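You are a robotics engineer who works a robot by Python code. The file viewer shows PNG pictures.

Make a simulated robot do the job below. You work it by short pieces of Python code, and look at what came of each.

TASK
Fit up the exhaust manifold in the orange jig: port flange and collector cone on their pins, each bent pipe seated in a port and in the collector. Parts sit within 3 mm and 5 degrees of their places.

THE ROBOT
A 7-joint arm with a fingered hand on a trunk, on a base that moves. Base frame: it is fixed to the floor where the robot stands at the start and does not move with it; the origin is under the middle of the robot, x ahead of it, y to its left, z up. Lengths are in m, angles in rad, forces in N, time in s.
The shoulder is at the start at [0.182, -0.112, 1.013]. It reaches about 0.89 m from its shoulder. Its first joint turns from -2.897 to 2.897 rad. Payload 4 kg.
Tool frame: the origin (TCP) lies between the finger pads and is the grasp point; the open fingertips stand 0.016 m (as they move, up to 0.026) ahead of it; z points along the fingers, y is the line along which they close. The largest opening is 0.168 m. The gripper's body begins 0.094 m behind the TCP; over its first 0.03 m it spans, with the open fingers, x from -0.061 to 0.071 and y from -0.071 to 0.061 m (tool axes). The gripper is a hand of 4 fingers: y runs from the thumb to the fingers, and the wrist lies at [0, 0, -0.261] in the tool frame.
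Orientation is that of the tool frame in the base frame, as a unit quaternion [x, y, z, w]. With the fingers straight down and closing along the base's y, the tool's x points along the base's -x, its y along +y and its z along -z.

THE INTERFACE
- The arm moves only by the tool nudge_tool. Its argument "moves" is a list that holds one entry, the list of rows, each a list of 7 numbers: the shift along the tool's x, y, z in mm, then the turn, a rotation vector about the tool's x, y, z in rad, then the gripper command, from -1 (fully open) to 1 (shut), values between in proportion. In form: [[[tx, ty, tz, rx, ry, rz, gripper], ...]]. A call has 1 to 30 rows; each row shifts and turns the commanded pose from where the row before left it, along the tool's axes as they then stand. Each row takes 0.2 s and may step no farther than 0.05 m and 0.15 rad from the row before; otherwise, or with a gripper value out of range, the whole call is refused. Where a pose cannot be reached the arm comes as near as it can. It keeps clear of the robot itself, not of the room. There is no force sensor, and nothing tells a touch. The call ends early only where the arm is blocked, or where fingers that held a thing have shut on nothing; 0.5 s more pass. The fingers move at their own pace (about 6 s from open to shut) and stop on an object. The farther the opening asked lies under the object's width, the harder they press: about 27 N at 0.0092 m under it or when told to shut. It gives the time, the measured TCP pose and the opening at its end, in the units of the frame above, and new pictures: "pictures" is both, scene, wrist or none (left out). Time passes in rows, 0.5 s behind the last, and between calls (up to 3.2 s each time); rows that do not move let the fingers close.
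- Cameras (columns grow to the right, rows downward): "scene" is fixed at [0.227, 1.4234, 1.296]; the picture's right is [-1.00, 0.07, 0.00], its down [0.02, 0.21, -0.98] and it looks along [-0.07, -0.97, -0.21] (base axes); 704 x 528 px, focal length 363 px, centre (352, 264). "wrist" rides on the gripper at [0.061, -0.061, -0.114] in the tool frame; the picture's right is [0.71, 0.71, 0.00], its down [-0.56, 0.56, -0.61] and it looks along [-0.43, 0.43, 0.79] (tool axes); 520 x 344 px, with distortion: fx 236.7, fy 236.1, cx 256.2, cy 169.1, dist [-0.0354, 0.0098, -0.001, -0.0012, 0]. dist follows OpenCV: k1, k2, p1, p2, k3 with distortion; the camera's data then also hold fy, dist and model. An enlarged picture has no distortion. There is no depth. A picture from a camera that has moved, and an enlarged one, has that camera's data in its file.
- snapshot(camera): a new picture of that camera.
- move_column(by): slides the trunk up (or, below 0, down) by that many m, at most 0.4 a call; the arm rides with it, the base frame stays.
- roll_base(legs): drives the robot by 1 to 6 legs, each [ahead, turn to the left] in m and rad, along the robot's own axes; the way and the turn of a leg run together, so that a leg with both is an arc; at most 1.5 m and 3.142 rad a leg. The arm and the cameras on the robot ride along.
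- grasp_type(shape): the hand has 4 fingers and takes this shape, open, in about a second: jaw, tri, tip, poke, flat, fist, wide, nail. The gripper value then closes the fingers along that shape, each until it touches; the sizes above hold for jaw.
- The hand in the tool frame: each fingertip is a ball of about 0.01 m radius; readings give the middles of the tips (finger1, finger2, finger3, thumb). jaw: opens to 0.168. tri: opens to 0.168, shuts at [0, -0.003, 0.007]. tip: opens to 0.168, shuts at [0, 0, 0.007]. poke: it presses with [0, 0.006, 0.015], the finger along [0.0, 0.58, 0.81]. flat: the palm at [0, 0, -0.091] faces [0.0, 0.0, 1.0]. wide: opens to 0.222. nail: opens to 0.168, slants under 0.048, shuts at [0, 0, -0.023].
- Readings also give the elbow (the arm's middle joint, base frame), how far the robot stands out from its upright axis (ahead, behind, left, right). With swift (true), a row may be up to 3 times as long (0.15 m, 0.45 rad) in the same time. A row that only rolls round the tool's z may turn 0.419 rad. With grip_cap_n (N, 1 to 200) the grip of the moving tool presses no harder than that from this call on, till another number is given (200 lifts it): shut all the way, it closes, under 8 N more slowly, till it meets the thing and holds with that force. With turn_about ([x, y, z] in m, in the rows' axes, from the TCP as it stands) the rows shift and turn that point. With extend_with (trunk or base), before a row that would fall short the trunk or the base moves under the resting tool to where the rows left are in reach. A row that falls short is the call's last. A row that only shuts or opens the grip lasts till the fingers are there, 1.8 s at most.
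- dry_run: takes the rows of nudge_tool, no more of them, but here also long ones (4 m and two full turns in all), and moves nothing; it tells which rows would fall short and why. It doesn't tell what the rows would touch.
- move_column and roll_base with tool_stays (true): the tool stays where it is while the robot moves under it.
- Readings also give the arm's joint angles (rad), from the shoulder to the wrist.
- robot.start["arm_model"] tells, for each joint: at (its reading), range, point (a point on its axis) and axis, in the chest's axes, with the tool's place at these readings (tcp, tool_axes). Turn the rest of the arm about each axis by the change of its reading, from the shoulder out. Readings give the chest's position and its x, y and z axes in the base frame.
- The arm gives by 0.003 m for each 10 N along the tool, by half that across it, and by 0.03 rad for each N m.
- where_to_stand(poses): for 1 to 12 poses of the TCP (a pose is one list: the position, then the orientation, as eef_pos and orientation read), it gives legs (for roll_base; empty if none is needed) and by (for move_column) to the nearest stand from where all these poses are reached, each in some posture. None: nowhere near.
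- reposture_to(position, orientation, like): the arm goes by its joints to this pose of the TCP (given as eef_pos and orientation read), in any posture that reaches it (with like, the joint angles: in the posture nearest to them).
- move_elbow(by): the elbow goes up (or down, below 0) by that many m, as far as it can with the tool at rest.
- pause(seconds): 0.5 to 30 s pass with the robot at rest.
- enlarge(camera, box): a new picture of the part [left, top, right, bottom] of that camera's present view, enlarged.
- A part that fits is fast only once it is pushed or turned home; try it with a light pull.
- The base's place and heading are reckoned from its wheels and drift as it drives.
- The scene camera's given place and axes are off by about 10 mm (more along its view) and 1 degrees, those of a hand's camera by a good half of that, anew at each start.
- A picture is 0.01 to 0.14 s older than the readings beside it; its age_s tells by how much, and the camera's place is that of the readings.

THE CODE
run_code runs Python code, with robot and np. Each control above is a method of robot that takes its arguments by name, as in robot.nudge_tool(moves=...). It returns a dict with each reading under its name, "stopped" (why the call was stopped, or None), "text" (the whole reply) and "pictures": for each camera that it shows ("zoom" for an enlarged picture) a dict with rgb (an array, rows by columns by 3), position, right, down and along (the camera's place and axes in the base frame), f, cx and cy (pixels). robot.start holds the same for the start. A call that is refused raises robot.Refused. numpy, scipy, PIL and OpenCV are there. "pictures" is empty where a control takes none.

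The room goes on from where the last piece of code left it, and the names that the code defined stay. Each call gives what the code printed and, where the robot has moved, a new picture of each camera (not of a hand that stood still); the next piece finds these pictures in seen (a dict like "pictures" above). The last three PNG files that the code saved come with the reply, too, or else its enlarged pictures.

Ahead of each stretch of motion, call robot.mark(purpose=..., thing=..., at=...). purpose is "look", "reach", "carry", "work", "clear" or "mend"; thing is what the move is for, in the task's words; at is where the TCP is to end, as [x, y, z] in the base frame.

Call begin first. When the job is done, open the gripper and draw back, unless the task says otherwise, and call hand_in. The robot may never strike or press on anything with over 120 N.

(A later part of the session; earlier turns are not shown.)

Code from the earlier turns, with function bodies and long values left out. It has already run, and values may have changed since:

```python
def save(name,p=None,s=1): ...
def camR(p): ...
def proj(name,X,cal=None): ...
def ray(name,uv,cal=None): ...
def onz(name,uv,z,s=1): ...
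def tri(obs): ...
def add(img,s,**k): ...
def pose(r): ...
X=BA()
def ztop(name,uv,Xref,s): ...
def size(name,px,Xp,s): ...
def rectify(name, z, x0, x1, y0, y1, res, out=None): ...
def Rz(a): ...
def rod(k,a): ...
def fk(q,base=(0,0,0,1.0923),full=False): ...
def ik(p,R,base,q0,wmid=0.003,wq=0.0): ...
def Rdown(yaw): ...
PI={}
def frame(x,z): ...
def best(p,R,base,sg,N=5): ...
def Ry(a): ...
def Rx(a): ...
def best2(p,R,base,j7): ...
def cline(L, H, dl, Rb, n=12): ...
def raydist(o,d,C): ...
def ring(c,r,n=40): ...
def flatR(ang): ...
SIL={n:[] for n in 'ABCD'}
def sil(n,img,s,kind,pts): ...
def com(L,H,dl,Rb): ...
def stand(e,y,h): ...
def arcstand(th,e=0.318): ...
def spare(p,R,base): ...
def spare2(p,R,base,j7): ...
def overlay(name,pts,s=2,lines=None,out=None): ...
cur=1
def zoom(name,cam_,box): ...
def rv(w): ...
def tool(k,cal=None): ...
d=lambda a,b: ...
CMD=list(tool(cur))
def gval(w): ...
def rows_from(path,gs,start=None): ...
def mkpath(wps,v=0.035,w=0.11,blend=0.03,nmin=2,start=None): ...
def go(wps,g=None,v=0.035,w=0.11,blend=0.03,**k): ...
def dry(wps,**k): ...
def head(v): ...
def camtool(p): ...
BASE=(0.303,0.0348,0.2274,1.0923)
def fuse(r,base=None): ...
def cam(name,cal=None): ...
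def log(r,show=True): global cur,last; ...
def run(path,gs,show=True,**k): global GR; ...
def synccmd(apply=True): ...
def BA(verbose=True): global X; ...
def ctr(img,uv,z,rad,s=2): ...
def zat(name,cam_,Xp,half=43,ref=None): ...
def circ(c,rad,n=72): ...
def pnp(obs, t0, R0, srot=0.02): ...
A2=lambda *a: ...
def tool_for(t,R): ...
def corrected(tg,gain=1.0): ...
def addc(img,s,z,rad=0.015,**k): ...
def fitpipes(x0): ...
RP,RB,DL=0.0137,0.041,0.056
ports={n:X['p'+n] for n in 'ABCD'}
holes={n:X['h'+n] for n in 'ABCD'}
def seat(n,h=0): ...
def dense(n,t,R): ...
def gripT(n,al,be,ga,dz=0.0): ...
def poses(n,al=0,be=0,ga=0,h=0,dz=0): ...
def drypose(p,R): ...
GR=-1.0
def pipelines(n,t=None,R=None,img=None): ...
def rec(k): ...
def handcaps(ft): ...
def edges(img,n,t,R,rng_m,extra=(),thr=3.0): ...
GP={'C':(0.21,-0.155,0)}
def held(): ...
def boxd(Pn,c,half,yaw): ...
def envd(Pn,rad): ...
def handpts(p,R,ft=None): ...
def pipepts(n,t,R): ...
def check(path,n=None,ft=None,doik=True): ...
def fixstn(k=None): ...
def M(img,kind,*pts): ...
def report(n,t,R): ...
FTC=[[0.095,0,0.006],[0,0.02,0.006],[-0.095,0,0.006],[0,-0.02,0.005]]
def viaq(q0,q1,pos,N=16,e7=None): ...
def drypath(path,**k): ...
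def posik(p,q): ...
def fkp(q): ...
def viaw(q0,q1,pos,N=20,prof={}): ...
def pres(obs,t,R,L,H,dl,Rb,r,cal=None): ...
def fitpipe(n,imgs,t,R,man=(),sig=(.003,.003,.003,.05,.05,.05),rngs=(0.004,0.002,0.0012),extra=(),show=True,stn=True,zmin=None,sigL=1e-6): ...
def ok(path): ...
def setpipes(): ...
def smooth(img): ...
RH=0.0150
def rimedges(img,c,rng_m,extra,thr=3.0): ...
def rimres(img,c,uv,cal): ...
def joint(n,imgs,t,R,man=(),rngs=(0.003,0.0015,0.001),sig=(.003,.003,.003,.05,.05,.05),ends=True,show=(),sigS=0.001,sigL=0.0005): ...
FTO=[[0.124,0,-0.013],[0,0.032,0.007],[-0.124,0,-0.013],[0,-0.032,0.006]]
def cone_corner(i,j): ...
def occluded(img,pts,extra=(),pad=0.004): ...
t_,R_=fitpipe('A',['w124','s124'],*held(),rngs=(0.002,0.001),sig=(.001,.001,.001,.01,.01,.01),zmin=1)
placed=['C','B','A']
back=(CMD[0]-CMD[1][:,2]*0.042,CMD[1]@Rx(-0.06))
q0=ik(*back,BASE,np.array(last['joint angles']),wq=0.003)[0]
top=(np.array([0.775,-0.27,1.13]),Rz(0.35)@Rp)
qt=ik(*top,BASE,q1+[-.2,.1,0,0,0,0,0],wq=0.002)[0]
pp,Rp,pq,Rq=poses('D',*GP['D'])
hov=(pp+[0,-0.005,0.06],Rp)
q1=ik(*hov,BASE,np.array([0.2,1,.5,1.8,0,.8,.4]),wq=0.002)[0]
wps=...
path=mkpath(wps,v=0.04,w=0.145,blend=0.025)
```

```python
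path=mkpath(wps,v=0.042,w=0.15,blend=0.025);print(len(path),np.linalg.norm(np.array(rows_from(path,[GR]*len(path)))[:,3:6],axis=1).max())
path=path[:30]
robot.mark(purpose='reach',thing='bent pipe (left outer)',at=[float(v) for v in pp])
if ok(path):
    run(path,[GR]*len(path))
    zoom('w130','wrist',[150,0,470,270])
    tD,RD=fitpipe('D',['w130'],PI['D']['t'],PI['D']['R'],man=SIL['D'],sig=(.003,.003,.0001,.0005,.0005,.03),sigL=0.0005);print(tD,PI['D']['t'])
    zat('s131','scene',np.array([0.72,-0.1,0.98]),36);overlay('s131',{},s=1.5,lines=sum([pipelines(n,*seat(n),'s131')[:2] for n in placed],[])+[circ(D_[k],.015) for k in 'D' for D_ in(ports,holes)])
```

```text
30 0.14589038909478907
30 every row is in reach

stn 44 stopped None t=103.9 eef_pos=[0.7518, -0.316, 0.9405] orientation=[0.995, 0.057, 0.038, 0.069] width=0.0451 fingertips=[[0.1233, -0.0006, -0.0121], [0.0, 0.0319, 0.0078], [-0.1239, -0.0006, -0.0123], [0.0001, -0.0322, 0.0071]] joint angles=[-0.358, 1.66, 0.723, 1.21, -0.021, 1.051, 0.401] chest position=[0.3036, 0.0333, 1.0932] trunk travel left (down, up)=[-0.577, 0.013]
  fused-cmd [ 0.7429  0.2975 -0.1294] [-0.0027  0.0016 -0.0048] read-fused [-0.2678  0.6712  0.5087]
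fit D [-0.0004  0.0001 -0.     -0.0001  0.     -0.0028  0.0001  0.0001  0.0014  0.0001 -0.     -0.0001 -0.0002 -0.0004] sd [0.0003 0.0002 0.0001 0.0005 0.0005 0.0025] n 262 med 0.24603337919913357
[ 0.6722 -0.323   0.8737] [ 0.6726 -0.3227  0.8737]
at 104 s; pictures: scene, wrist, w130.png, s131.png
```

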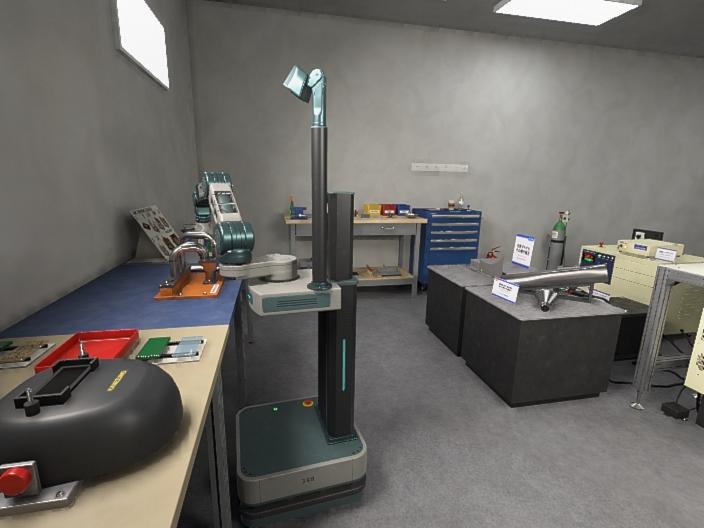

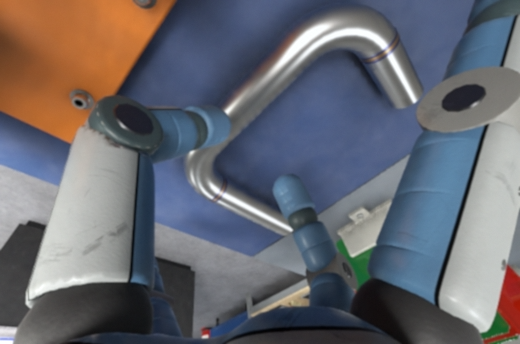

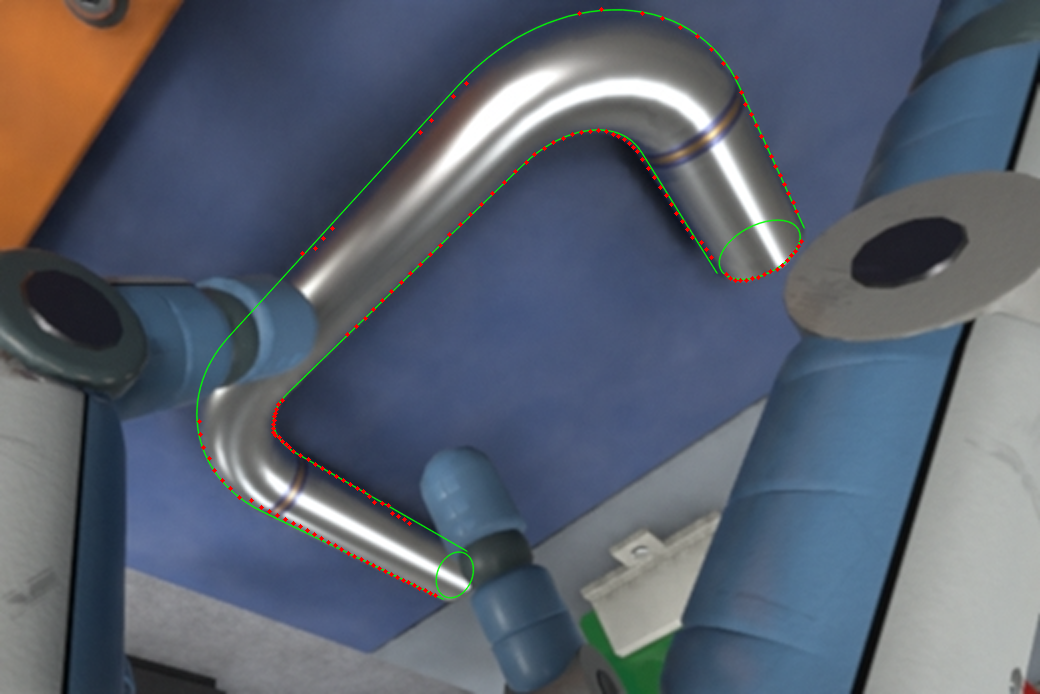

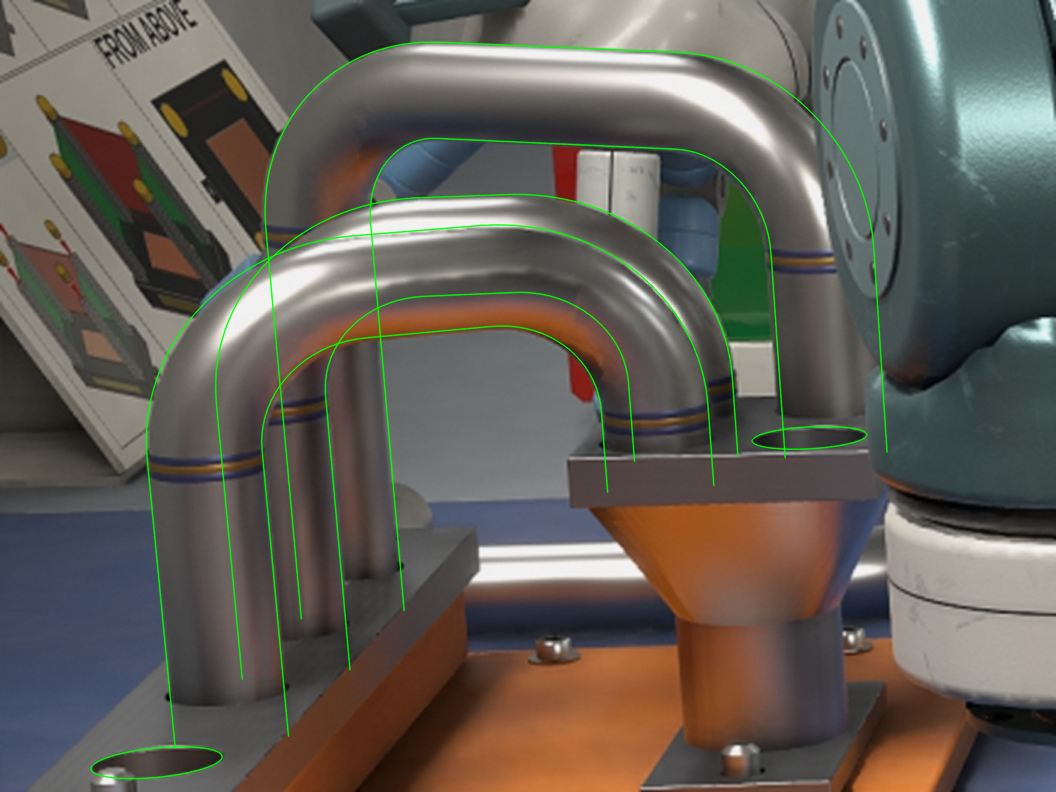

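```python
PI['D'].update(t=tD,R=RD)
pp,Rp,pq,Rq=poses('D',*GP['D'],dz=0)
print(pp,Rp,pq,Rq)
print(CMD, tool(cur))
import inspect
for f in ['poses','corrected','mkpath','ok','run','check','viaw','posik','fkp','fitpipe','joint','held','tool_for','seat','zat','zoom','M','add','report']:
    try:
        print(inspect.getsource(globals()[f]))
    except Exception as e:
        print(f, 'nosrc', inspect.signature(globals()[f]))
```

```text
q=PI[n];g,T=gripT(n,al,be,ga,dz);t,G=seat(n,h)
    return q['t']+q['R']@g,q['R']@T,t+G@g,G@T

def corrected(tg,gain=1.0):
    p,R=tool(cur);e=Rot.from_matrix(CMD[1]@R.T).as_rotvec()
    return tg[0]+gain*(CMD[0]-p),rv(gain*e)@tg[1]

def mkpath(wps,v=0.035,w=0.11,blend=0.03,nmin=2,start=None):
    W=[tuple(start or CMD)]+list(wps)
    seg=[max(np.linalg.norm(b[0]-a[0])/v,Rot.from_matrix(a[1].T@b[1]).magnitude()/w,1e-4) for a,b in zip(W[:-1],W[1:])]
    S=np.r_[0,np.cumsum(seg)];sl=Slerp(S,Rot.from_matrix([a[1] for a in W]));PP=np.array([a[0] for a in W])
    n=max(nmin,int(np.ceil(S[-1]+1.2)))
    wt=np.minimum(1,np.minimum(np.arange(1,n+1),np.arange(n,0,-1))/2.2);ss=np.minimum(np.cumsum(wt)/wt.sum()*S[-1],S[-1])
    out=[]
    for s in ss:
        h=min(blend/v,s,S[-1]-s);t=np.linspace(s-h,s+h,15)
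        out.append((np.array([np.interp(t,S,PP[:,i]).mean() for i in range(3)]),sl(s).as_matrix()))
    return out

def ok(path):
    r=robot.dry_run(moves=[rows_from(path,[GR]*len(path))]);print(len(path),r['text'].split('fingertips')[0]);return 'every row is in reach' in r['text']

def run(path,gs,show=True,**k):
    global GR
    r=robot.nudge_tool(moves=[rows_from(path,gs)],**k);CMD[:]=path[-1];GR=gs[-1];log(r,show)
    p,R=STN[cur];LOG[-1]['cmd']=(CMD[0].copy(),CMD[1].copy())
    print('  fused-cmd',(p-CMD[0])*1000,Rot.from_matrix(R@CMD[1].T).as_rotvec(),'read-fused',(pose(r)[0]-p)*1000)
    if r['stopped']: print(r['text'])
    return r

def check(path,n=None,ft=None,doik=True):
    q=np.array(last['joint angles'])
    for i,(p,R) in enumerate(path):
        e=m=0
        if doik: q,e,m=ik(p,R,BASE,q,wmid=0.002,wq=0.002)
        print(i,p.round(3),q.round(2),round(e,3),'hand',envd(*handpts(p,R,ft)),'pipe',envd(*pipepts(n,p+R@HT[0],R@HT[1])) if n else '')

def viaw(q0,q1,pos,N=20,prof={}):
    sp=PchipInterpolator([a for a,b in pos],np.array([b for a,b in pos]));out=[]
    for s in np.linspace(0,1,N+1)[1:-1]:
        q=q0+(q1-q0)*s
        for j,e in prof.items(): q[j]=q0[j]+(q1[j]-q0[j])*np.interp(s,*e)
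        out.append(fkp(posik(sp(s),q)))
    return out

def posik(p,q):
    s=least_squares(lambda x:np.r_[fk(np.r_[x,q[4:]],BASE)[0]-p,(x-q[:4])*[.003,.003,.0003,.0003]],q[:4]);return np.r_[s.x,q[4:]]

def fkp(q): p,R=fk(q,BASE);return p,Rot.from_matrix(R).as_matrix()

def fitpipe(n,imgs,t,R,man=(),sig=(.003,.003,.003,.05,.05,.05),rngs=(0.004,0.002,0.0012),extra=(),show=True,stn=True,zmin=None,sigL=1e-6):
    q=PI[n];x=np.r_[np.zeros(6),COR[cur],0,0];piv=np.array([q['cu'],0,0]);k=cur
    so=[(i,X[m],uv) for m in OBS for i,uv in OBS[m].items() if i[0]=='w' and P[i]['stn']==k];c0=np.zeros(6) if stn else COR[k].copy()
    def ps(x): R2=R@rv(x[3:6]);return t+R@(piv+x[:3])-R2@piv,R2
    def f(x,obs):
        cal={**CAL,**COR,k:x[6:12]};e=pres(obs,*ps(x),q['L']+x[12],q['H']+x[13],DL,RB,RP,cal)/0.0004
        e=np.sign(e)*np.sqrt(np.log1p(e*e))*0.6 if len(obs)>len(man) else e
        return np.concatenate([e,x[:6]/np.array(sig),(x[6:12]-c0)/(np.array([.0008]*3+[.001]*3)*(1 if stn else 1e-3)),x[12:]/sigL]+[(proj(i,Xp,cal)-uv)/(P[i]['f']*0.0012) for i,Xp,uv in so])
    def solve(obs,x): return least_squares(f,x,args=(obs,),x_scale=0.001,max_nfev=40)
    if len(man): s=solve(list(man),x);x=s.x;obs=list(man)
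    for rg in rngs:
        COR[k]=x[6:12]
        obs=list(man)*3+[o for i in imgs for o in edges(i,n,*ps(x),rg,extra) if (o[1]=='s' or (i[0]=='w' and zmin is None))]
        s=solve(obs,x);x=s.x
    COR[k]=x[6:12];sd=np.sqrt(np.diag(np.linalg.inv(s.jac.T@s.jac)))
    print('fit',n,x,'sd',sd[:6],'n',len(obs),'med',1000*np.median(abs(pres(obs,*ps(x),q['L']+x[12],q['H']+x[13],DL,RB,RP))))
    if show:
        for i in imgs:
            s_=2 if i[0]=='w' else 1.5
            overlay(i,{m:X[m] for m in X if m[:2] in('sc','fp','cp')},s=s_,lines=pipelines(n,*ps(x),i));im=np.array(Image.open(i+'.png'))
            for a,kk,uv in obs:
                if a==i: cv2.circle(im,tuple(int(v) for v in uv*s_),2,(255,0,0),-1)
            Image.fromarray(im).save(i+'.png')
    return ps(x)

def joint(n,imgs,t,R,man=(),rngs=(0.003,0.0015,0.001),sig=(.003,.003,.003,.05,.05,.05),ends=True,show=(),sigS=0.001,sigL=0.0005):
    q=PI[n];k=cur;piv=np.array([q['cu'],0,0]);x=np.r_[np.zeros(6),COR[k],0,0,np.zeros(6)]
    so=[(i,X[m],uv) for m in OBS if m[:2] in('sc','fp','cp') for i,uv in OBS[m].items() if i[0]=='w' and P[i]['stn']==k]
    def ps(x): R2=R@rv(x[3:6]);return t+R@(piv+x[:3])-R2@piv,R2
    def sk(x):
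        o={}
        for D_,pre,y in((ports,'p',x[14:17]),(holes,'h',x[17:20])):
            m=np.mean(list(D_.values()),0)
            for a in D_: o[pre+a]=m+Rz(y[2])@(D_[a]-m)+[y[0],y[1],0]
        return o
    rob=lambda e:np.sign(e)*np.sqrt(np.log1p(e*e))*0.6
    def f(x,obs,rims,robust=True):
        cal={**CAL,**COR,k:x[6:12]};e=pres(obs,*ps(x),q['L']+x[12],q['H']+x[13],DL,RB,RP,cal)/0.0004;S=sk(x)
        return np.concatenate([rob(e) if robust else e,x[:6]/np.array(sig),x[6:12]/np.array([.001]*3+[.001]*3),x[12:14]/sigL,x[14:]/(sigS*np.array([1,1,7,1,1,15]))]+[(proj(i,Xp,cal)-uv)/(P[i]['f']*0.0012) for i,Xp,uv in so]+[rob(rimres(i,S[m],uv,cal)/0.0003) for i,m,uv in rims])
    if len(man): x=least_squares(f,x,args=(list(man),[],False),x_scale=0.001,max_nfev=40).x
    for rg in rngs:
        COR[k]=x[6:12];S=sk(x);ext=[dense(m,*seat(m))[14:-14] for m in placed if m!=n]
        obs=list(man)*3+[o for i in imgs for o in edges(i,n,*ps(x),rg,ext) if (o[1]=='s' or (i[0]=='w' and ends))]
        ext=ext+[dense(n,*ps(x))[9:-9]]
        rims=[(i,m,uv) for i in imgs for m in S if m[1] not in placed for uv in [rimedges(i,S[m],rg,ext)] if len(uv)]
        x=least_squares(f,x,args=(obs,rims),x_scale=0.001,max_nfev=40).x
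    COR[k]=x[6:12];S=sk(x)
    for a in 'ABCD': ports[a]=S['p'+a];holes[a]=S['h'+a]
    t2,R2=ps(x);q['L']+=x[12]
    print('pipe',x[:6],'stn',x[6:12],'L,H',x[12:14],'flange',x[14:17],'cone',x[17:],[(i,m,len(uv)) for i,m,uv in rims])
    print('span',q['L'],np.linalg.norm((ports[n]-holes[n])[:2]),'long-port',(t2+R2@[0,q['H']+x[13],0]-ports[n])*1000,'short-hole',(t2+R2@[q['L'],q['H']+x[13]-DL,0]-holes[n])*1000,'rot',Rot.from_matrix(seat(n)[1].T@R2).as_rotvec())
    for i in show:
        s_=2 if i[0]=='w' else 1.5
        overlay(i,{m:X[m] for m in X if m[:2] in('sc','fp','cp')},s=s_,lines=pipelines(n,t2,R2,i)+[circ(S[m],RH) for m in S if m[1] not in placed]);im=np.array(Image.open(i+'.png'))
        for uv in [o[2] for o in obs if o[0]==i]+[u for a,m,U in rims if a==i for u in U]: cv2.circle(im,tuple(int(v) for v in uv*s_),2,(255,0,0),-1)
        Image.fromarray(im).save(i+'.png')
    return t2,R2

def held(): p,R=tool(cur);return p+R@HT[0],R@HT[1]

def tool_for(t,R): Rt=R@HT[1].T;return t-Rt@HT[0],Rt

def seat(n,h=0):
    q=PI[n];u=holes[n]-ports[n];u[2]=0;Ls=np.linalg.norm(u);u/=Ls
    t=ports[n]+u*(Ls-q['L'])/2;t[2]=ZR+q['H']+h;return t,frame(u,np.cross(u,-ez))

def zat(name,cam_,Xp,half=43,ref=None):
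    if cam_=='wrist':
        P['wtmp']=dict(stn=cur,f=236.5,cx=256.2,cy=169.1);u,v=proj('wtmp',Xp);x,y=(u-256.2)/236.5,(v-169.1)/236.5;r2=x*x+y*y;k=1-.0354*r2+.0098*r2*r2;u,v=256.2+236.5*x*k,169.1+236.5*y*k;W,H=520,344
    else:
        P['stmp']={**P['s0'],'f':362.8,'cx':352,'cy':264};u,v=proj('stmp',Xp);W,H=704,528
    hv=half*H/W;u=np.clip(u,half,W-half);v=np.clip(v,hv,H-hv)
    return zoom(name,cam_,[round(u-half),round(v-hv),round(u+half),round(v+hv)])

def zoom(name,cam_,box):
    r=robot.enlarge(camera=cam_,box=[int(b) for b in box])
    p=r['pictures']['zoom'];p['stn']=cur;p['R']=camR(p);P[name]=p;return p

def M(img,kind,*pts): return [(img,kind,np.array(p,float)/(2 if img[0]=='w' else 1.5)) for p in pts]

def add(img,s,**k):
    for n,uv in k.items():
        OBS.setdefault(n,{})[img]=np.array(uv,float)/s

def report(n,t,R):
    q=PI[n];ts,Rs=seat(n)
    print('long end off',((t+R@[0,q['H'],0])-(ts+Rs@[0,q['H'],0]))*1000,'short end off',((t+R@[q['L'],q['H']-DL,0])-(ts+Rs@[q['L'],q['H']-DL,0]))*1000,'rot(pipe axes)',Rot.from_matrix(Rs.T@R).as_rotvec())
at 104 s; pictures: none, as the robot has not moved
```

```python
print(pp,pq)
tg=corrected((pp,Rp),0.5); path=mkpath([(tg[0]+[0,0,0.025],tg[1]),tg],v=0.015,blend=0.005)
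check(path,ft=FTO)
if ok(path):
    run(path+[tg,tg],[GR]*(len(path)+1)+[gval(0.016)])
    zoom('w132','wrist',[60,20,460,330]);zat('s133','scene',tD+RD@[0.09,0.06,0],50)
    t_,R_=fitpipe('D',['w132'],tD,RD)
    p,R=tool(cur);HT=(R.T@(t_-p),R.T@R_);print(HT)
```

```text
[ 0.7509 -0.3121  0.8801] [ 0.7087 -0.0086  1.0572]
0 [ 0.751 -0.316  0.934] [-0.31  1.62  0.69  1.28 -0.03  1.01  0.4 ] 0.0 hand (0.0335, 'setC') pipe 
1 [ 0.751 -0.315  0.923] [-0.27  1.58  0.68  1.35 -0.03  0.96  0.39] 0.0 hand (0.0253, 'D') pipe 
2 [ 0.751 -0.313  0.91 ] [-0.24  1.55  0.67  1.42 -0.03  0.9   0.39] 0.0 hand (0.0171, 'D') pipe 
3 [ 0.751 -0.312  0.897] [-0.2   1.51  0.66  1.47 -0.02  0.85  0.39] 0.0 hand (0.0111, 'D') pipe 
4 [ 0.751 -0.312  0.885] [-0.17  1.47  0.66  1.51 -0.02  0.81  0.39] 0.0 hand (0.0055, 'table') pipe 
5 [ 0.751 -0.312  0.88 ] [-0.14  1.44  0.66  1.55 -0.02  0.78  0.39] 0.0 hand (-0.0003, 'table') pipe 
6 every row is in reach

stn 45 stopped None t=107.3 eef_pos=[0.751, -0.3131, 0.8801] orientation=[0.995, 0.063, 0.041, 0.065] width=0.0272 fingertips=[[0.105, 0.0, 0.0024], [-0.0007, 0.0191, 0.0055], [-0.1012, 0.0003, 0.0033], [0.0004, -0.02, 0.0046]] joint angles=[-0.382, 1.689, 0.81, 1.276, -0.033, 0.902, 0.394] chest position=[0.3037, 0.0331, 1.0932] trunk travel left (down, up)=[-0.577, 0.013]
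  fused-cmd [ 0.0731 -0.5438  0.2754] [ 0.0033 -0.0023  0.0013] read-fused [ 0.4118 -0.2859  0.3112]
fit D [ 0.0009  0.0006 -0.0012  0.0002  0.0019 -0.0015 -0.0001  0.     -0.0001  0.      0.     -0.     -0.     -0.    ] sd [0.0013 0.0009 0.001  0.0105 0.0135 0.0122] n 111 med 0.15720368161642984
(array([-0.0782,  0.0008, -0.0007]), array([[ 0.9974, -0.002 , -0.0717],
       [-0.0077,  0.9908, -0.1352],
       [ 0.0713,  0.1354,  0.9882]]))
at 107 s; pictures: scene, wrist, w132.png
```

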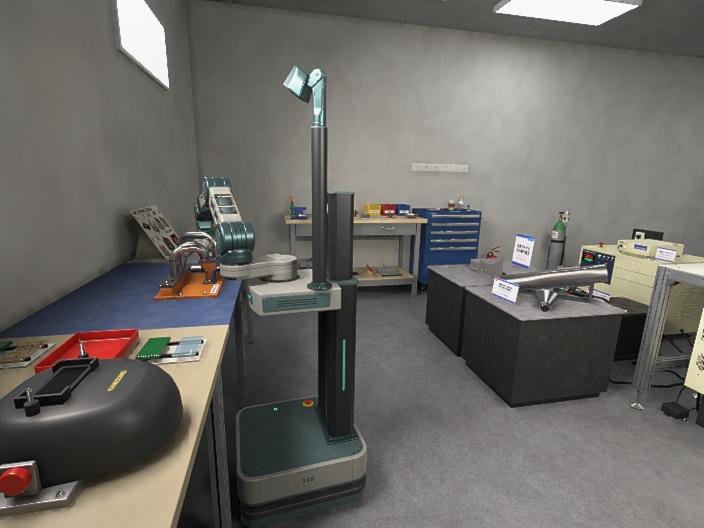

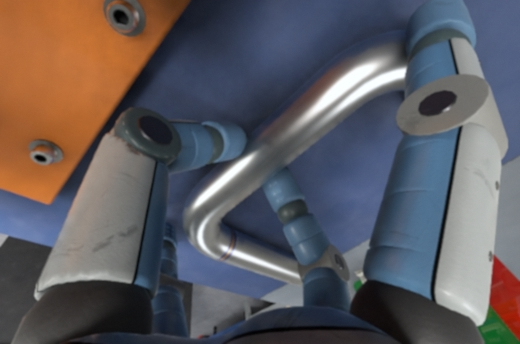

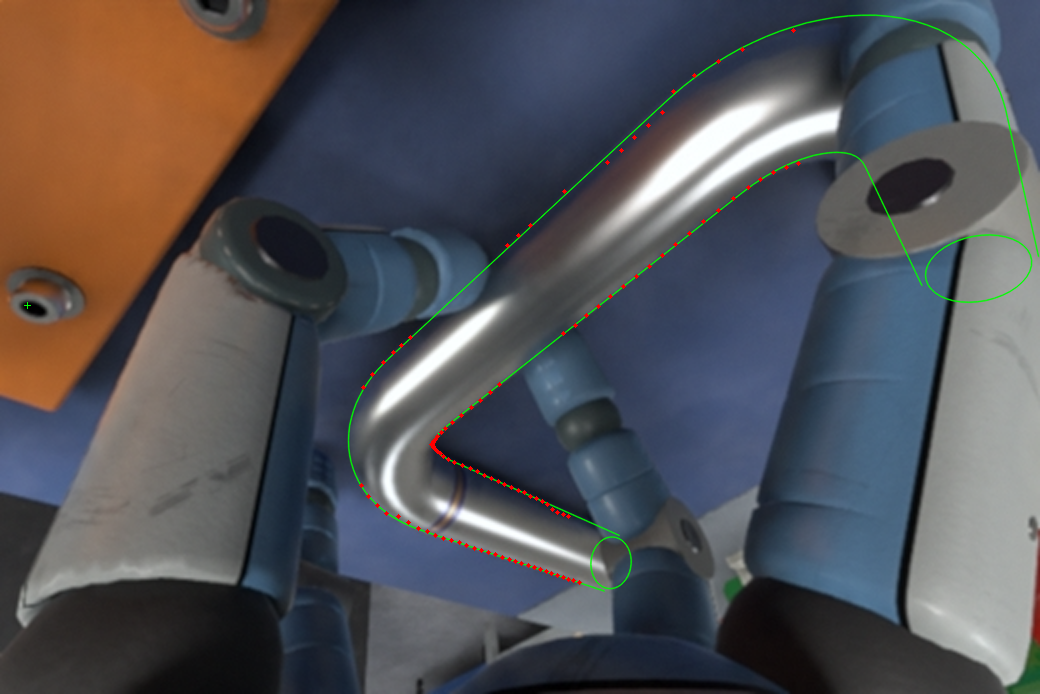

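```python
ontable=[]
ts,Rs=seat('D',0.027);hov=tool_for(ts-Rs[:,2]*0.012,Rs)
q0=np.array(last['joint angles'])
q1,e,m=ik(*hov,BASE,np.array([-2.0,1.96,0.5,2.33,1.27,-0.4,-1.98]));print(hov[0],q1,e,m)
lift=(CMD[0]+[0,0,0.05],CMD[1])
qa,e,m=ik(*lift,BASE,q0,wmid=0.002,wq=0.002);print(qa,e,m)
print([j['range'] for j in robot.start['arm_model']['joints']] if 'joints' in robot.start['arm_model'] else robot.start['arm_model'])
pos=[(0,lift[0]),(0.2,[0.765,-0.31,1.08]),(0.45,[0.785,-0.21,1.225]),(0.65,[0.775,-0.07,1.24]),(0.85,[0.72,0.025,1.17]),(1,hov[0])]
wps=[lift]+viaw(qa,q1,pos,24)+[hov]
path=mkpath(wps,v=0.035,w=0.135,blend=0.015)
print(len(path));check(path,'D',ft=FTC)
```

```text
[ 0.7022 -0.0004  1.0841] [-2.0055  1.9203  0.398   2.337   1.2653 -0.3246 -2.059 ] 5.790000566830332e-05 0.20077303532539914
[-0.315   1.621   0.6864  1.3094 -0.0302  0.9905  0.3947] 3.0704834878123266e-06 0.7352297130265582
{'at': [0.74456, -0.26128, -0.19862, 1.62071, 0.0, 1.7195, -2.05443], 'range': [[-2.86234, 2.86234], [-2.35619, 2.35619], [-1.46608, 2.05949], [0.03491, 2.56563], [-1.46608, 1.46608], [-2.00713, 2.00713], [-3.00197, 3.00197]], 'point': [[0.06, 0.0, -0.1597], [0.1821, -0.1125, -0.0797], [0.1821, -0.1125, 0.0001], [0.1675, -0.1048, 0.2643], [0.348, -0.1995, 0.3312], [0.4136, -0.2339, 0.3423], [0.4136, -0.2339, 0.2723]], 'axis': [[0.0, 0.0, -1.0], [0.0, 0.0, -1.0], [0.4647, 0.8855, 0.0], [0.4647, 0.8855, 0.0], [0.1312, -0.0689, -0.989], [0.4648, 0.8854, 0.0], [0.0, 0.0, -1.0]], 'slides': [False, False, False, False, False, False, False], 'tcp': [0.4136, -0.2339, 0.0815], 'tool_axes': [[-1.0, -0.0002, 0.0], [-0.0002, 1.0, 0.0], [0.0, 0.0, -1.0]]}
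33
0 [ 0.751 -0.312  0.895] [-0.33  1.63  0.75  1.33 -0.03  0.91  0.39] 0.0 hand (0.0128, 'table') pipe (0.0164, 'table')
1 [ 0.751 -0.312  0.926] [-0.27  1.57  0.66  1.37 -0.03  0.96  0.39] 0.0 hand (0.028, 'setC') pipe (0.0473, 'table')
2 [ 0.753 -0.312  0.959] [-0.28  1.56  0.55  1.45  0.02  0.91  0.3 ] 0.0 hand (0.0211, 'setC') pipe (0.0627, 'right')
3 [ 0.756 -0.312  0.992] [-0.29  1.55  0.44  1.52  0.07  0.84  0.21] 0.0 hand (0.0202, 'setC') pipe (0.0581, 'right')
4 [ 0.759 -0.311  1.023] [-0.3   1.52  0.35  1.59  0.11  0.78  0.11] 0.0 hand (0.0264, 'setC') pipe (0.0567, 'right')
5 [ 0.762 -0.311  1.053] [-0.31  1.49  0.26  1.64  0.16  0.72  0.01] 0.0 hand (0.0364, 'setC') pipe (0.0585, 'right')
6 [ 0.765 -0.309  1.081] [-0.31  1.46  0.18  1.69  0.22  0.66 -0.08] 0.0 hand (0.0476, 'setC') pipe (0.0652, 'right')
7 [ 0.769 -0.304  1.111] [-0.32  1.43  0.11  1.73  0.27  0.6  -0.18] 0.0 hand (0.0605, 'setC') pipe (0.0959, 'right')
8 [ 0.773 -0.292  1.14 ] [-0.35  1.4   0.03  1.77  0.32  0.55 -0.28] 0.0 hand (0.0757, 'setC') pipe (0.1, 'setC')
9 [ 0.777 -0.275  1.168] [-0.38  1.37 -0.04  1.81  0.37  0.51 -0.38] 0.0 hand (0.092, 'setC') pipe (0.1016, 'setC')
10 [ 0.781 -0.255  1.193] [-0.42  1.34 -0.11  1.85  0.43  0.47 -0.48] 0.0 hand (0.1025, 'setC') pipe (0.1045, 'setC')
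11 [ 0.784 -0.233  1.213] [-0.47  1.31 -0.16  1.88  0.49  0.42 -0.58] 0.0 hand (0.105, 'setC') pipe (0.1066, 'setC')
12 [ 0.785 -0.211  1.224] [-0.52  1.29 -0.2   1.93  0.55  0.38 -0.69] 0.0 hand (0.1029, 'setC') pipe (0.1046, 'setC')
13 [ 0.784 -0.187  1.229] [-0.59  1.27 -0.24  1.97  0.61  0.33 -0.79] 0.0 hand (0.0994, 'setC') pipe (0.1006, 'setC')
14 [ 0.783 -0.161  1.233] [-0.66  1.26 -0.27  2.02  0.66  0.29 -0.88] 0.0 hand (0.0996, 'setC') pipe (0.0999, 'setC')
15 [ 0.781 -0.134  1.236] [-0.75  1.27 -0.29  2.06  0.71  0.25 -0.97] 0.0 hand (0.1043, 'setC') pipe (0.1036, 'setC')
16 [ 0.779 -0.108  1.238] [-0.84  1.28 -0.31  2.09  0.76  0.21 -1.06] 0.0 hand (0.1118, 'setC') pipe (0.1104, 'setC')
17 [ 0.777 -0.084  1.24 ] [-0.94  1.29 -0.31  2.12  0.8   0.17 -1.15] 0.0 hand (0.1126, 'setA') pipe (0.1107, 'setA')
18 [ 0.773 -0.063  1.239] [-1.03  1.32 -0.3   2.15  0.84  0.12 -1.23] 0.0 hand (0.1068, 'setA') pipe (0.1015, 'setA')
19 [ 0.767 -0.043  1.234] [-1.14  1.36 -0.29  2.18  0.87  0.08 -1.31] 0.0 hand (0.1, 'setA') pipe (0.0901, 'setA')
20 [ 0.759 -0.025  1.226] [-1.25  1.41 -0.27  2.21  0.9   0.04 -1.38] 0.0 hand (0.094, 'setA') pipe (0.079, 'setA')
21 [ 0.75  -0.009  1.216] [-1.36  1.47 -0.24  2.24  0.93  0.   -1.45] 0.0 hand (0.09, 'setA') pipe (0.0699, 'setA')
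22 [0.741 0.004 1.205] [-1.48  1.53 -0.2   2.27  0.96 -0.04 -1.51] 0.0 hand (0.0873, 'setA') pipe (0.0627, 'setA')
23 [0.732 0.015 1.193] [-1.59  1.59 -0.15  2.29  0.99 -0.07 -1.57] 0.0 hand (0.0855, 'setA') pipe (0.0572, 'setA')
24 [0.725 0.022 1.181] [-1.69  1.65 -0.1   2.3   1.03 -0.11 -1.63] 0.0 hand (0.0833, 'setA') pipe (0.0524, 'setA')
25 [0.72  0.024 1.169] [-1.76  1.7  -0.04  2.31  1.06 -0.14 -1.69] 0.0 hand (0.0806, 'setA') pipe (0.0471, 'setA')
26 [0.716 0.024 1.158] [-1.82  1.74  0.02  2.32  1.1  -0.17 -1.75] 0.0 hand (0.0783, 'setA') pipe (0.0415, 'setA')
27 [0.713 0.023 1.145] [-1.87  1.77  0.09  2.33  1.13 -0.2  -1.81] 0.0 hand (0.0763, 'setA') pipe (0.0352, 'setA')
28 [0.709 0.021 1.132] [-1.91  1.81  0.15  2.34  1.16 -0.23 -1.87] 0.0 hand (0.0749, 'setA') pipe (0.0293, 'setA')
29 [0.707 0.016 1.119] [-1.95  1.84  0.22  2.34  1.19 -0.26 -1.92] 0.0 hand (0.0729, 'setC') pipe (0.0233, 'setA')
30 [0.705 0.011 1.104] [-1.97  1.87  0.29  2.35  1.22 -0.29 -1.98] 0.0 hand (0.0649, 'setC') pipe (0.0143, 'cone')
31 [0.703 0.003 1.091] [-1.98  1.89  0.36  2.35  1.25 -0.32 -2.03] 0.0 hand (0.0553, 'setA') pipe (0.0133, 'cone')
32 [ 0.702 -0.     1.084] [-1.99  1.91  0.39  2.35  1.27 -0.33 -2.06] 0.0 hand (0.0486, 'setA') pipe (0.0126, 'pins')
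at 107 s; pictures: none, as the robot has not moved
```

```python
pos=[(0,lift[0]),(0.2,[0.765,-0.315,1.06]),(0.45,[0.78,-0.215,1.185]),(0.66,[0.77,-0.08,1.205]),(0.86,[0.722,0.015,1.16]),(1,hov[0])]
wps=[lift]+viaw(qa,q1,pos,24)+[hov]
path=mkpath(wps,v=0.038,w=0.138,blend=0.015)
print(len(path));check(path,'D',ft=FTC)
for p,R in path[::2]:
    t=p+R@HT[0];G=R@HT[1];print((t+G@[0,PI['D']['H'],0]).round(3),(t+G@[PI['D']['L'],PI['D']['H']-DL,0]).round(3))
if len(path)<=30: ok(path)
```

```text
31
0 [ 0.751 -0.312  0.897] [-0.33  1.63  0.74  1.33 -0.03  0.91  0.39] 0.0 hand (0.0146, 'table') pipe (0.0182, 'table')
1 [ 0.751 -0.312  0.93 ] [-0.27  1.57  0.65  1.37 -0.03  0.96  0.39] 0.0 hand (0.0281, 'setC') pipe (0.0519, 'table')
2 [ 0.754 -0.314  0.962] [-0.29  1.56  0.54  1.45  0.03  0.89  0.28] 0.0 hand (0.0201, 'setC') pipe (0.0597, 'right')
3 [ 0.757 -0.315  0.993] [-0.3   1.54  0.44  1.52  0.08  0.82  0.17] 0.0 hand (0.0184, 'setC') pipe (0.0543, 'right')
4 [ 0.761 -0.315  1.022] [-0.31  1.52  0.35  1.59  0.14  0.75  0.07] 0.0 hand (0.0222, 'setC') pipe (0.0526, 'right')
5 [ 0.764 -0.315  1.049] [-0.32  1.49  0.27  1.65  0.19  0.68 -0.04] 0.0 hand (0.0291, 'setC') pipe (0.0547, 'right')
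6 [ 0.767 -0.312  1.076] [-0.33  1.46  0.2   1.7   0.24  0.62 -0.14] 0.0 hand (0.0375, 'setC') pipe (0.0641, 'right')
7 [ 0.77  -0.302  1.103] [-0.35  1.43  0.12  1.75  0.3   0.56 -0.25] 0.0 hand (0.0485, 'setC') pipe (0.0913, 'setC')
8 [ 0.774 -0.285  1.129] [-0.38  1.4   0.04  1.81  0.36  0.51 -0.35] 0.0 hand (0.0621, 'setC') pipe (0.0832, 'setC')
9 [ 0.777 -0.264  1.152] [-0.42  1.37 -0.03  1.86  0.41  0.46 -0.45] 0.0 hand (0.072, 'setC') pipe (0.0763, 'setC')
10 [ 0.779 -0.242  1.171] [-0.47  1.35 -0.09  1.91  0.47  0.42 -0.56] 0.0 hand (0.0689, 'setC') pipe (0.0711, 'setC')
11 [ 0.78  -0.219  1.183] [-0.53  1.33 -0.14  1.95  0.53  0.37 -0.67] 0.0 hand (0.0642, 'setC') pipe (0.066, 'setC')
12 [ 0.78  -0.196  1.19 ] [-0.59  1.31 -0.17  2.    0.59  0.33 -0.77] 0.0 hand (0.0603, 'setC') pipe (0.061, 'setC')
13 [ 0.779 -0.172  1.195] [-0.67  1.31 -0.2   2.04  0.64  0.28 -0.87] 0.0 hand (0.0611, 'setC') pipe (0.0602, 'setC')
14 [ 0.777 -0.146  1.199] [-0.76  1.31 -0.22  2.08  0.69  0.24 -0.96] 0.0 hand (0.0672, 'setC') pipe (0.0648, 'setC')
15 [ 0.775 -0.121  1.202] [-0.85  1.33 -0.24  2.12  0.74  0.2  -1.05] 0.0 hand (0.0764, 'setC') pipe (0.073, 'setC')
16 [ 0.772 -0.098  1.204] [-0.95  1.35 -0.24  2.15  0.78  0.15 -1.14] 0.0 hand (0.078, 'setA') pipe (0.0744, 'setA')
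17 [ 0.769 -0.077  1.205] [-1.05  1.38 -0.23  2.17  0.83  0.11 -1.23] 0.0 hand (0.0721, 'setA') pipe (0.0636, 'setA')
18 [ 0.764 -0.058  1.202] [-1.15  1.42 -0.21  2.19  0.86  0.06 -1.31] 0.0 hand (0.0678, 'setA') pipe (0.0534, 'setA')
19 [ 0.757 -0.039  1.197] [-1.27  1.47 -0.19  2.22  0.9   0.02 -1.39] 0.0 hand (0.0658, 'setA') pipe (0.0451, 'setA')
20 [ 0.749 -0.021  1.191] [-1.38  1.52 -0.16  2.24  0.94 -0.02 -1.46] 0.0 hand (0.0662, 'setA') pipe (0.0405, 'setA')
21 [ 0.741 -0.006  1.183] [-1.5   1.57 -0.12  2.27  0.97 -0.06 -1.53] 0.0 hand (0.068, 'setA') pipe (0.0383, 'setA')
22 [0.733 0.005 1.175] [-1.6   1.63 -0.08  2.28  1.01 -0.09 -1.6 ] 0.0 hand (0.0695, 'setA') pipe (0.0371, 'setA')
23 [0.726 0.012 1.166] [-1.69  1.68 -0.03  2.3   1.05 -0.13 -1.66] 0.0 hand (0.0709, 'setA') pipe (0.0369, 'setA')
24 [0.721 0.014 1.157] [-1.77  1.72  0.03  2.31  1.09 -0.16 -1.73] 0.0 hand (0.0714, 'setA') pipe (0.0334, 'setA')
25 [0.716 0.015 1.146] [-1.83  1.76  0.09  2.32  1.12 -0.2  -1.79] 0.0 hand (0.0715, 'setA') pipe (0.0286, 'setA')
26 [0.712 0.014 1.134] [-1.88  1.8   0.15  2.33  1.16 -0.23 -1.86] 0.0 hand (0.0718, 'setA') pipe (0.0238, 'setA')
27 [0.709 0.011 1.12 ] [-1.92  1.83  0.22  2.34  1.19 -0.26 -1.92] 0.0 hand (0.0693, 'setC') pipe (0.0193, 'setA')
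28 [0.706 0.007 1.105] [-1.95  1.86  0.29  2.35  1.22 -0.29 -1.97] 0.0 hand (0.0628, 'setC') pipe (0.0141, 'cone')
29 [0.703 0.002 1.091] [-1.97  1.89  0.36  2.35  1.25 -0.32 -2.03] 0.0 hand (0.0546, 'setA') pipe (0.0132, 'cone')
30 [ 0.702 -0.     1.084] [-1.99  1.91  0.39  2.35  1.27 -0.33 -2.05] 0.0 hand (0.0486, 'setA') pipe (0.0126, 'pins')
[ 0.693 -0.478  0.892] [ 0.87  -0.399  0.892]
[ 0.712 -0.484  0.977] [ 0.881 -0.39   0.968]
[ 0.747 -0.483  1.073] [ 0.898 -0.366  1.04 ]
[ 0.784 -0.464  1.162] [ 0.912 -0.336  1.095]
[ 0.823 -0.412  1.241] [ 0.921 -0.28   1.139]
[ 0.86  -0.335  1.296] [ 0.923 -0.211  1.161]
[ 0.891 -0.253  1.314] [ 0.914 -0.146  1.154]
[ 0.912 -0.163  1.31 ] [ 0.894 -0.083  1.135]
[ 0.922 -0.075  1.293] [ 0.867 -0.031  1.113]
[0.92 0.   1.26] [0.833 0.004 1.087]
[0.901 0.065 1.211] [0.79  0.026 1.057]
[0.874 0.108 1.153] [0.747 0.029 1.03 ]
[0.846 0.119 1.091] [0.709 0.009 1.01 ]
[0.817 0.107 1.027] [ 0.677 -0.023  0.995]
[0.784 0.079 0.965] [ 0.648 -0.057  0.985]
[0.76  0.053 0.927] [ 0.631 -0.081  0.983]
at 107 s; pictures: none, as the robot has not moved
```

```python
path=mkpath(wps,v=0.04,w=0.143,blend=0.015)
print(len(path))
if len(path)<=30 and ok(path):
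    robot.mark(purpose='carry',thing='bent pipe (left outer)',at=[float(v) for v in tool_for(*seat('D'))[0]])
    run(path,[GR]*len(path))
    t_,R_=held();q=PI['D']
    zoom('w134','wrist',[150,50,420,270]);zoom('w135','wrist',[100,20,500,344])
    zat('s136','scene',t_+R_@[0.09,0.09,0],45)
    for i in ['w135','s136']: overlay(i,{m:X[m] for m in X if m[:2] in('sc','fp','cp')},s=2 if i[0]=='w' else 1.5,lines=pipelines('D',t_,R_,i)+[circ(ports['D'],RH),circ(holes['D'],RH)])
```

```text
30
30 every row is in reach

stn 46 stopped None t=113.8 eef_pos=[0.7027, -0.0008, 1.0857] orientation=[-0.27, 0.704, -0.614, 0.234] width=0.027 fingertips=[[0.0999, 0.0005, 0.0039], [0.0001, 0.0207, 0.0055], [-0.0972, 0.0001, 0.0051], [0.0001, -0.0194, 0.0043]] joint angles=[-1.791, 1.745, 0.319, 2.477, 1.267, -0.372, -2.009] chest position=[0.303, 0.0349, 1.0925] trunk travel left (down, up)=[-0.577, 0.013]
  fused-cmd [-0.0622 -0.8533  1.8161] [ 0.0019  0.0023 -0.0045] read-fused [ 0.566   0.4088 -0.2484]
at 114 s; pictures: scene, wrist, w135.png, s136.png
```

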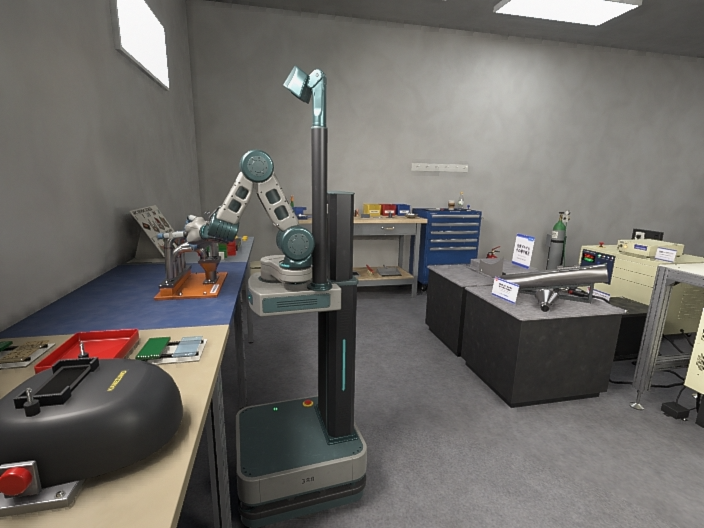

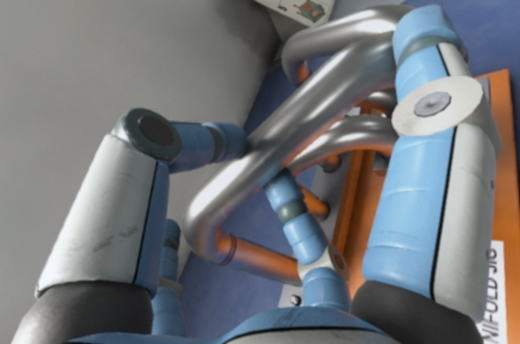

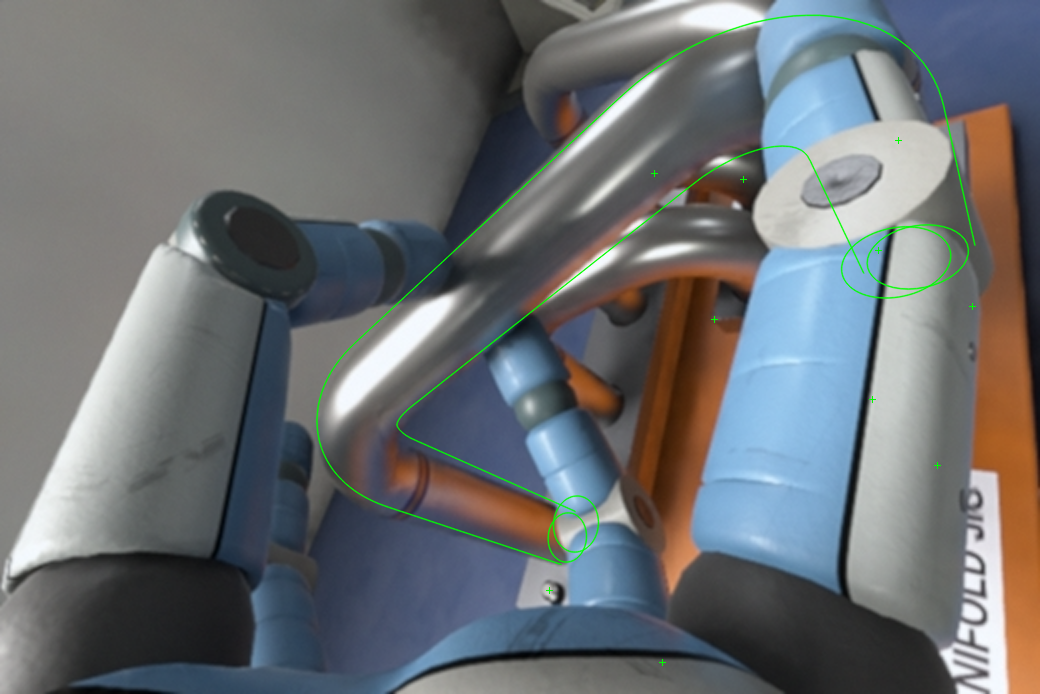

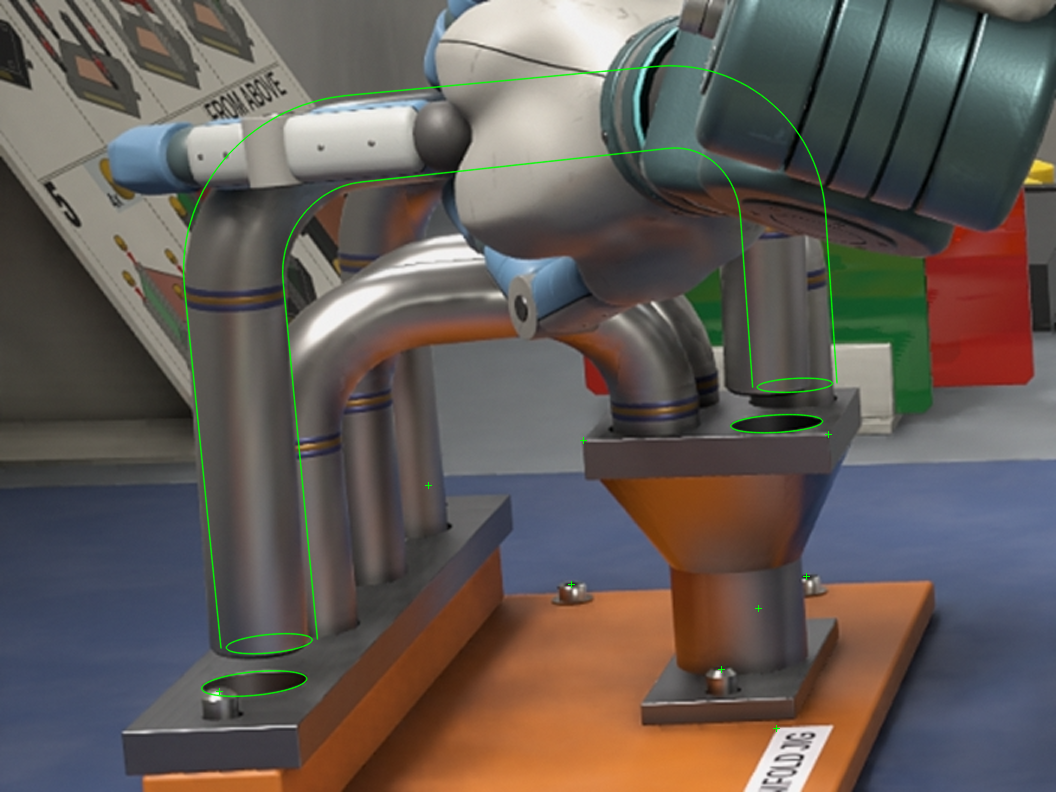

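```python
zat('s137','scene',ports['D']+[0,0,0.04],32);zat('s138','scene',holes['D']+[0,0,0.02],32)
for i in ['s137','s138']: save(i,s=1.5)
save('w134',s=2)
print(PI['D'],PI['C'],DL,RB,RP,RH)
print({k:v for k,v in X.items() if k[:2] in('fp','cp','sc')})
```

```text
{'e': array([ 0.6803, -0.4661,  0.8763]), 'u': array([0.9924, 0.1234, 0.    ]), 'v': array([ 0.1234, -0.9924,  0.    ]), 'L': np.float64(0.18535323935581932), 'H': 0.1567, 'g': array([ 0.7452, -0.3178,  0.8763]), 't': array([ 0.6722, -0.323 ,  0.8737]), 'cu': np.float64(0.07993910136523374), 'R': array([[ 0.992 ,  0.1262,  0.0001],
       [ 0.1262, -0.992 , -0.    ],
       [ 0.    ,  0.0001, -1.    ]]), 'cv': np.float64(0.04317051190195293)} {'e': array([ 0.9702, -0.3938,  0.8763]), 'u': array([0.927 , 0.3751, 0.    ]), 'v': array([ 0.3751, -0.927 ,  0.    ]), 'L': np.float64(0.1556209783042439), 'H': 0.1567, 'g': array([ 0.9798, -0.2367,  0.8763]), 't': array([ 0.9246, -0.2546,  0.8736]), 'cu': np.float64(0.06627436832024929), 'R': array([[ 0.9247,  0.3808,  0.0003],
       [ 0.3808, -0.9247, -0.0001],
       [ 0.0003,  0.0002, -1.    ]]), 'cv': np.float64(0.0465687105243348)} 0.056 0.041 0.0137 0.015
{'sc1': array([ 0.6745, -0.2319,  0.8778]), 'sc2': array([ 0.7587, -0.2209,  0.8778]), 'sc3': array([0.6339, 0.0753, 0.8777]), 'cp1': array([ 0.6685, -0.1492,  0.8868]), 'cp2': array([ 0.6574, -0.0657,  0.8867]), 'fp1': array([ 0.8015, -0.2027,  0.9207]), 'fp2': array([0.7639, 0.0807, 0.9209]), 'sc4': array([0.718 , 0.0867, 0.8777]), 'cpA': array([ 0.6965, -0.062 ,  0.9691]), 'cpD': array([ 0.618 , -0.072 ,  0.9691]), 'scL': array([ 0.6341, -0.0454,  0.8712])}
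at 114 s; pictures: s137.png, s138.png, w134.png
```

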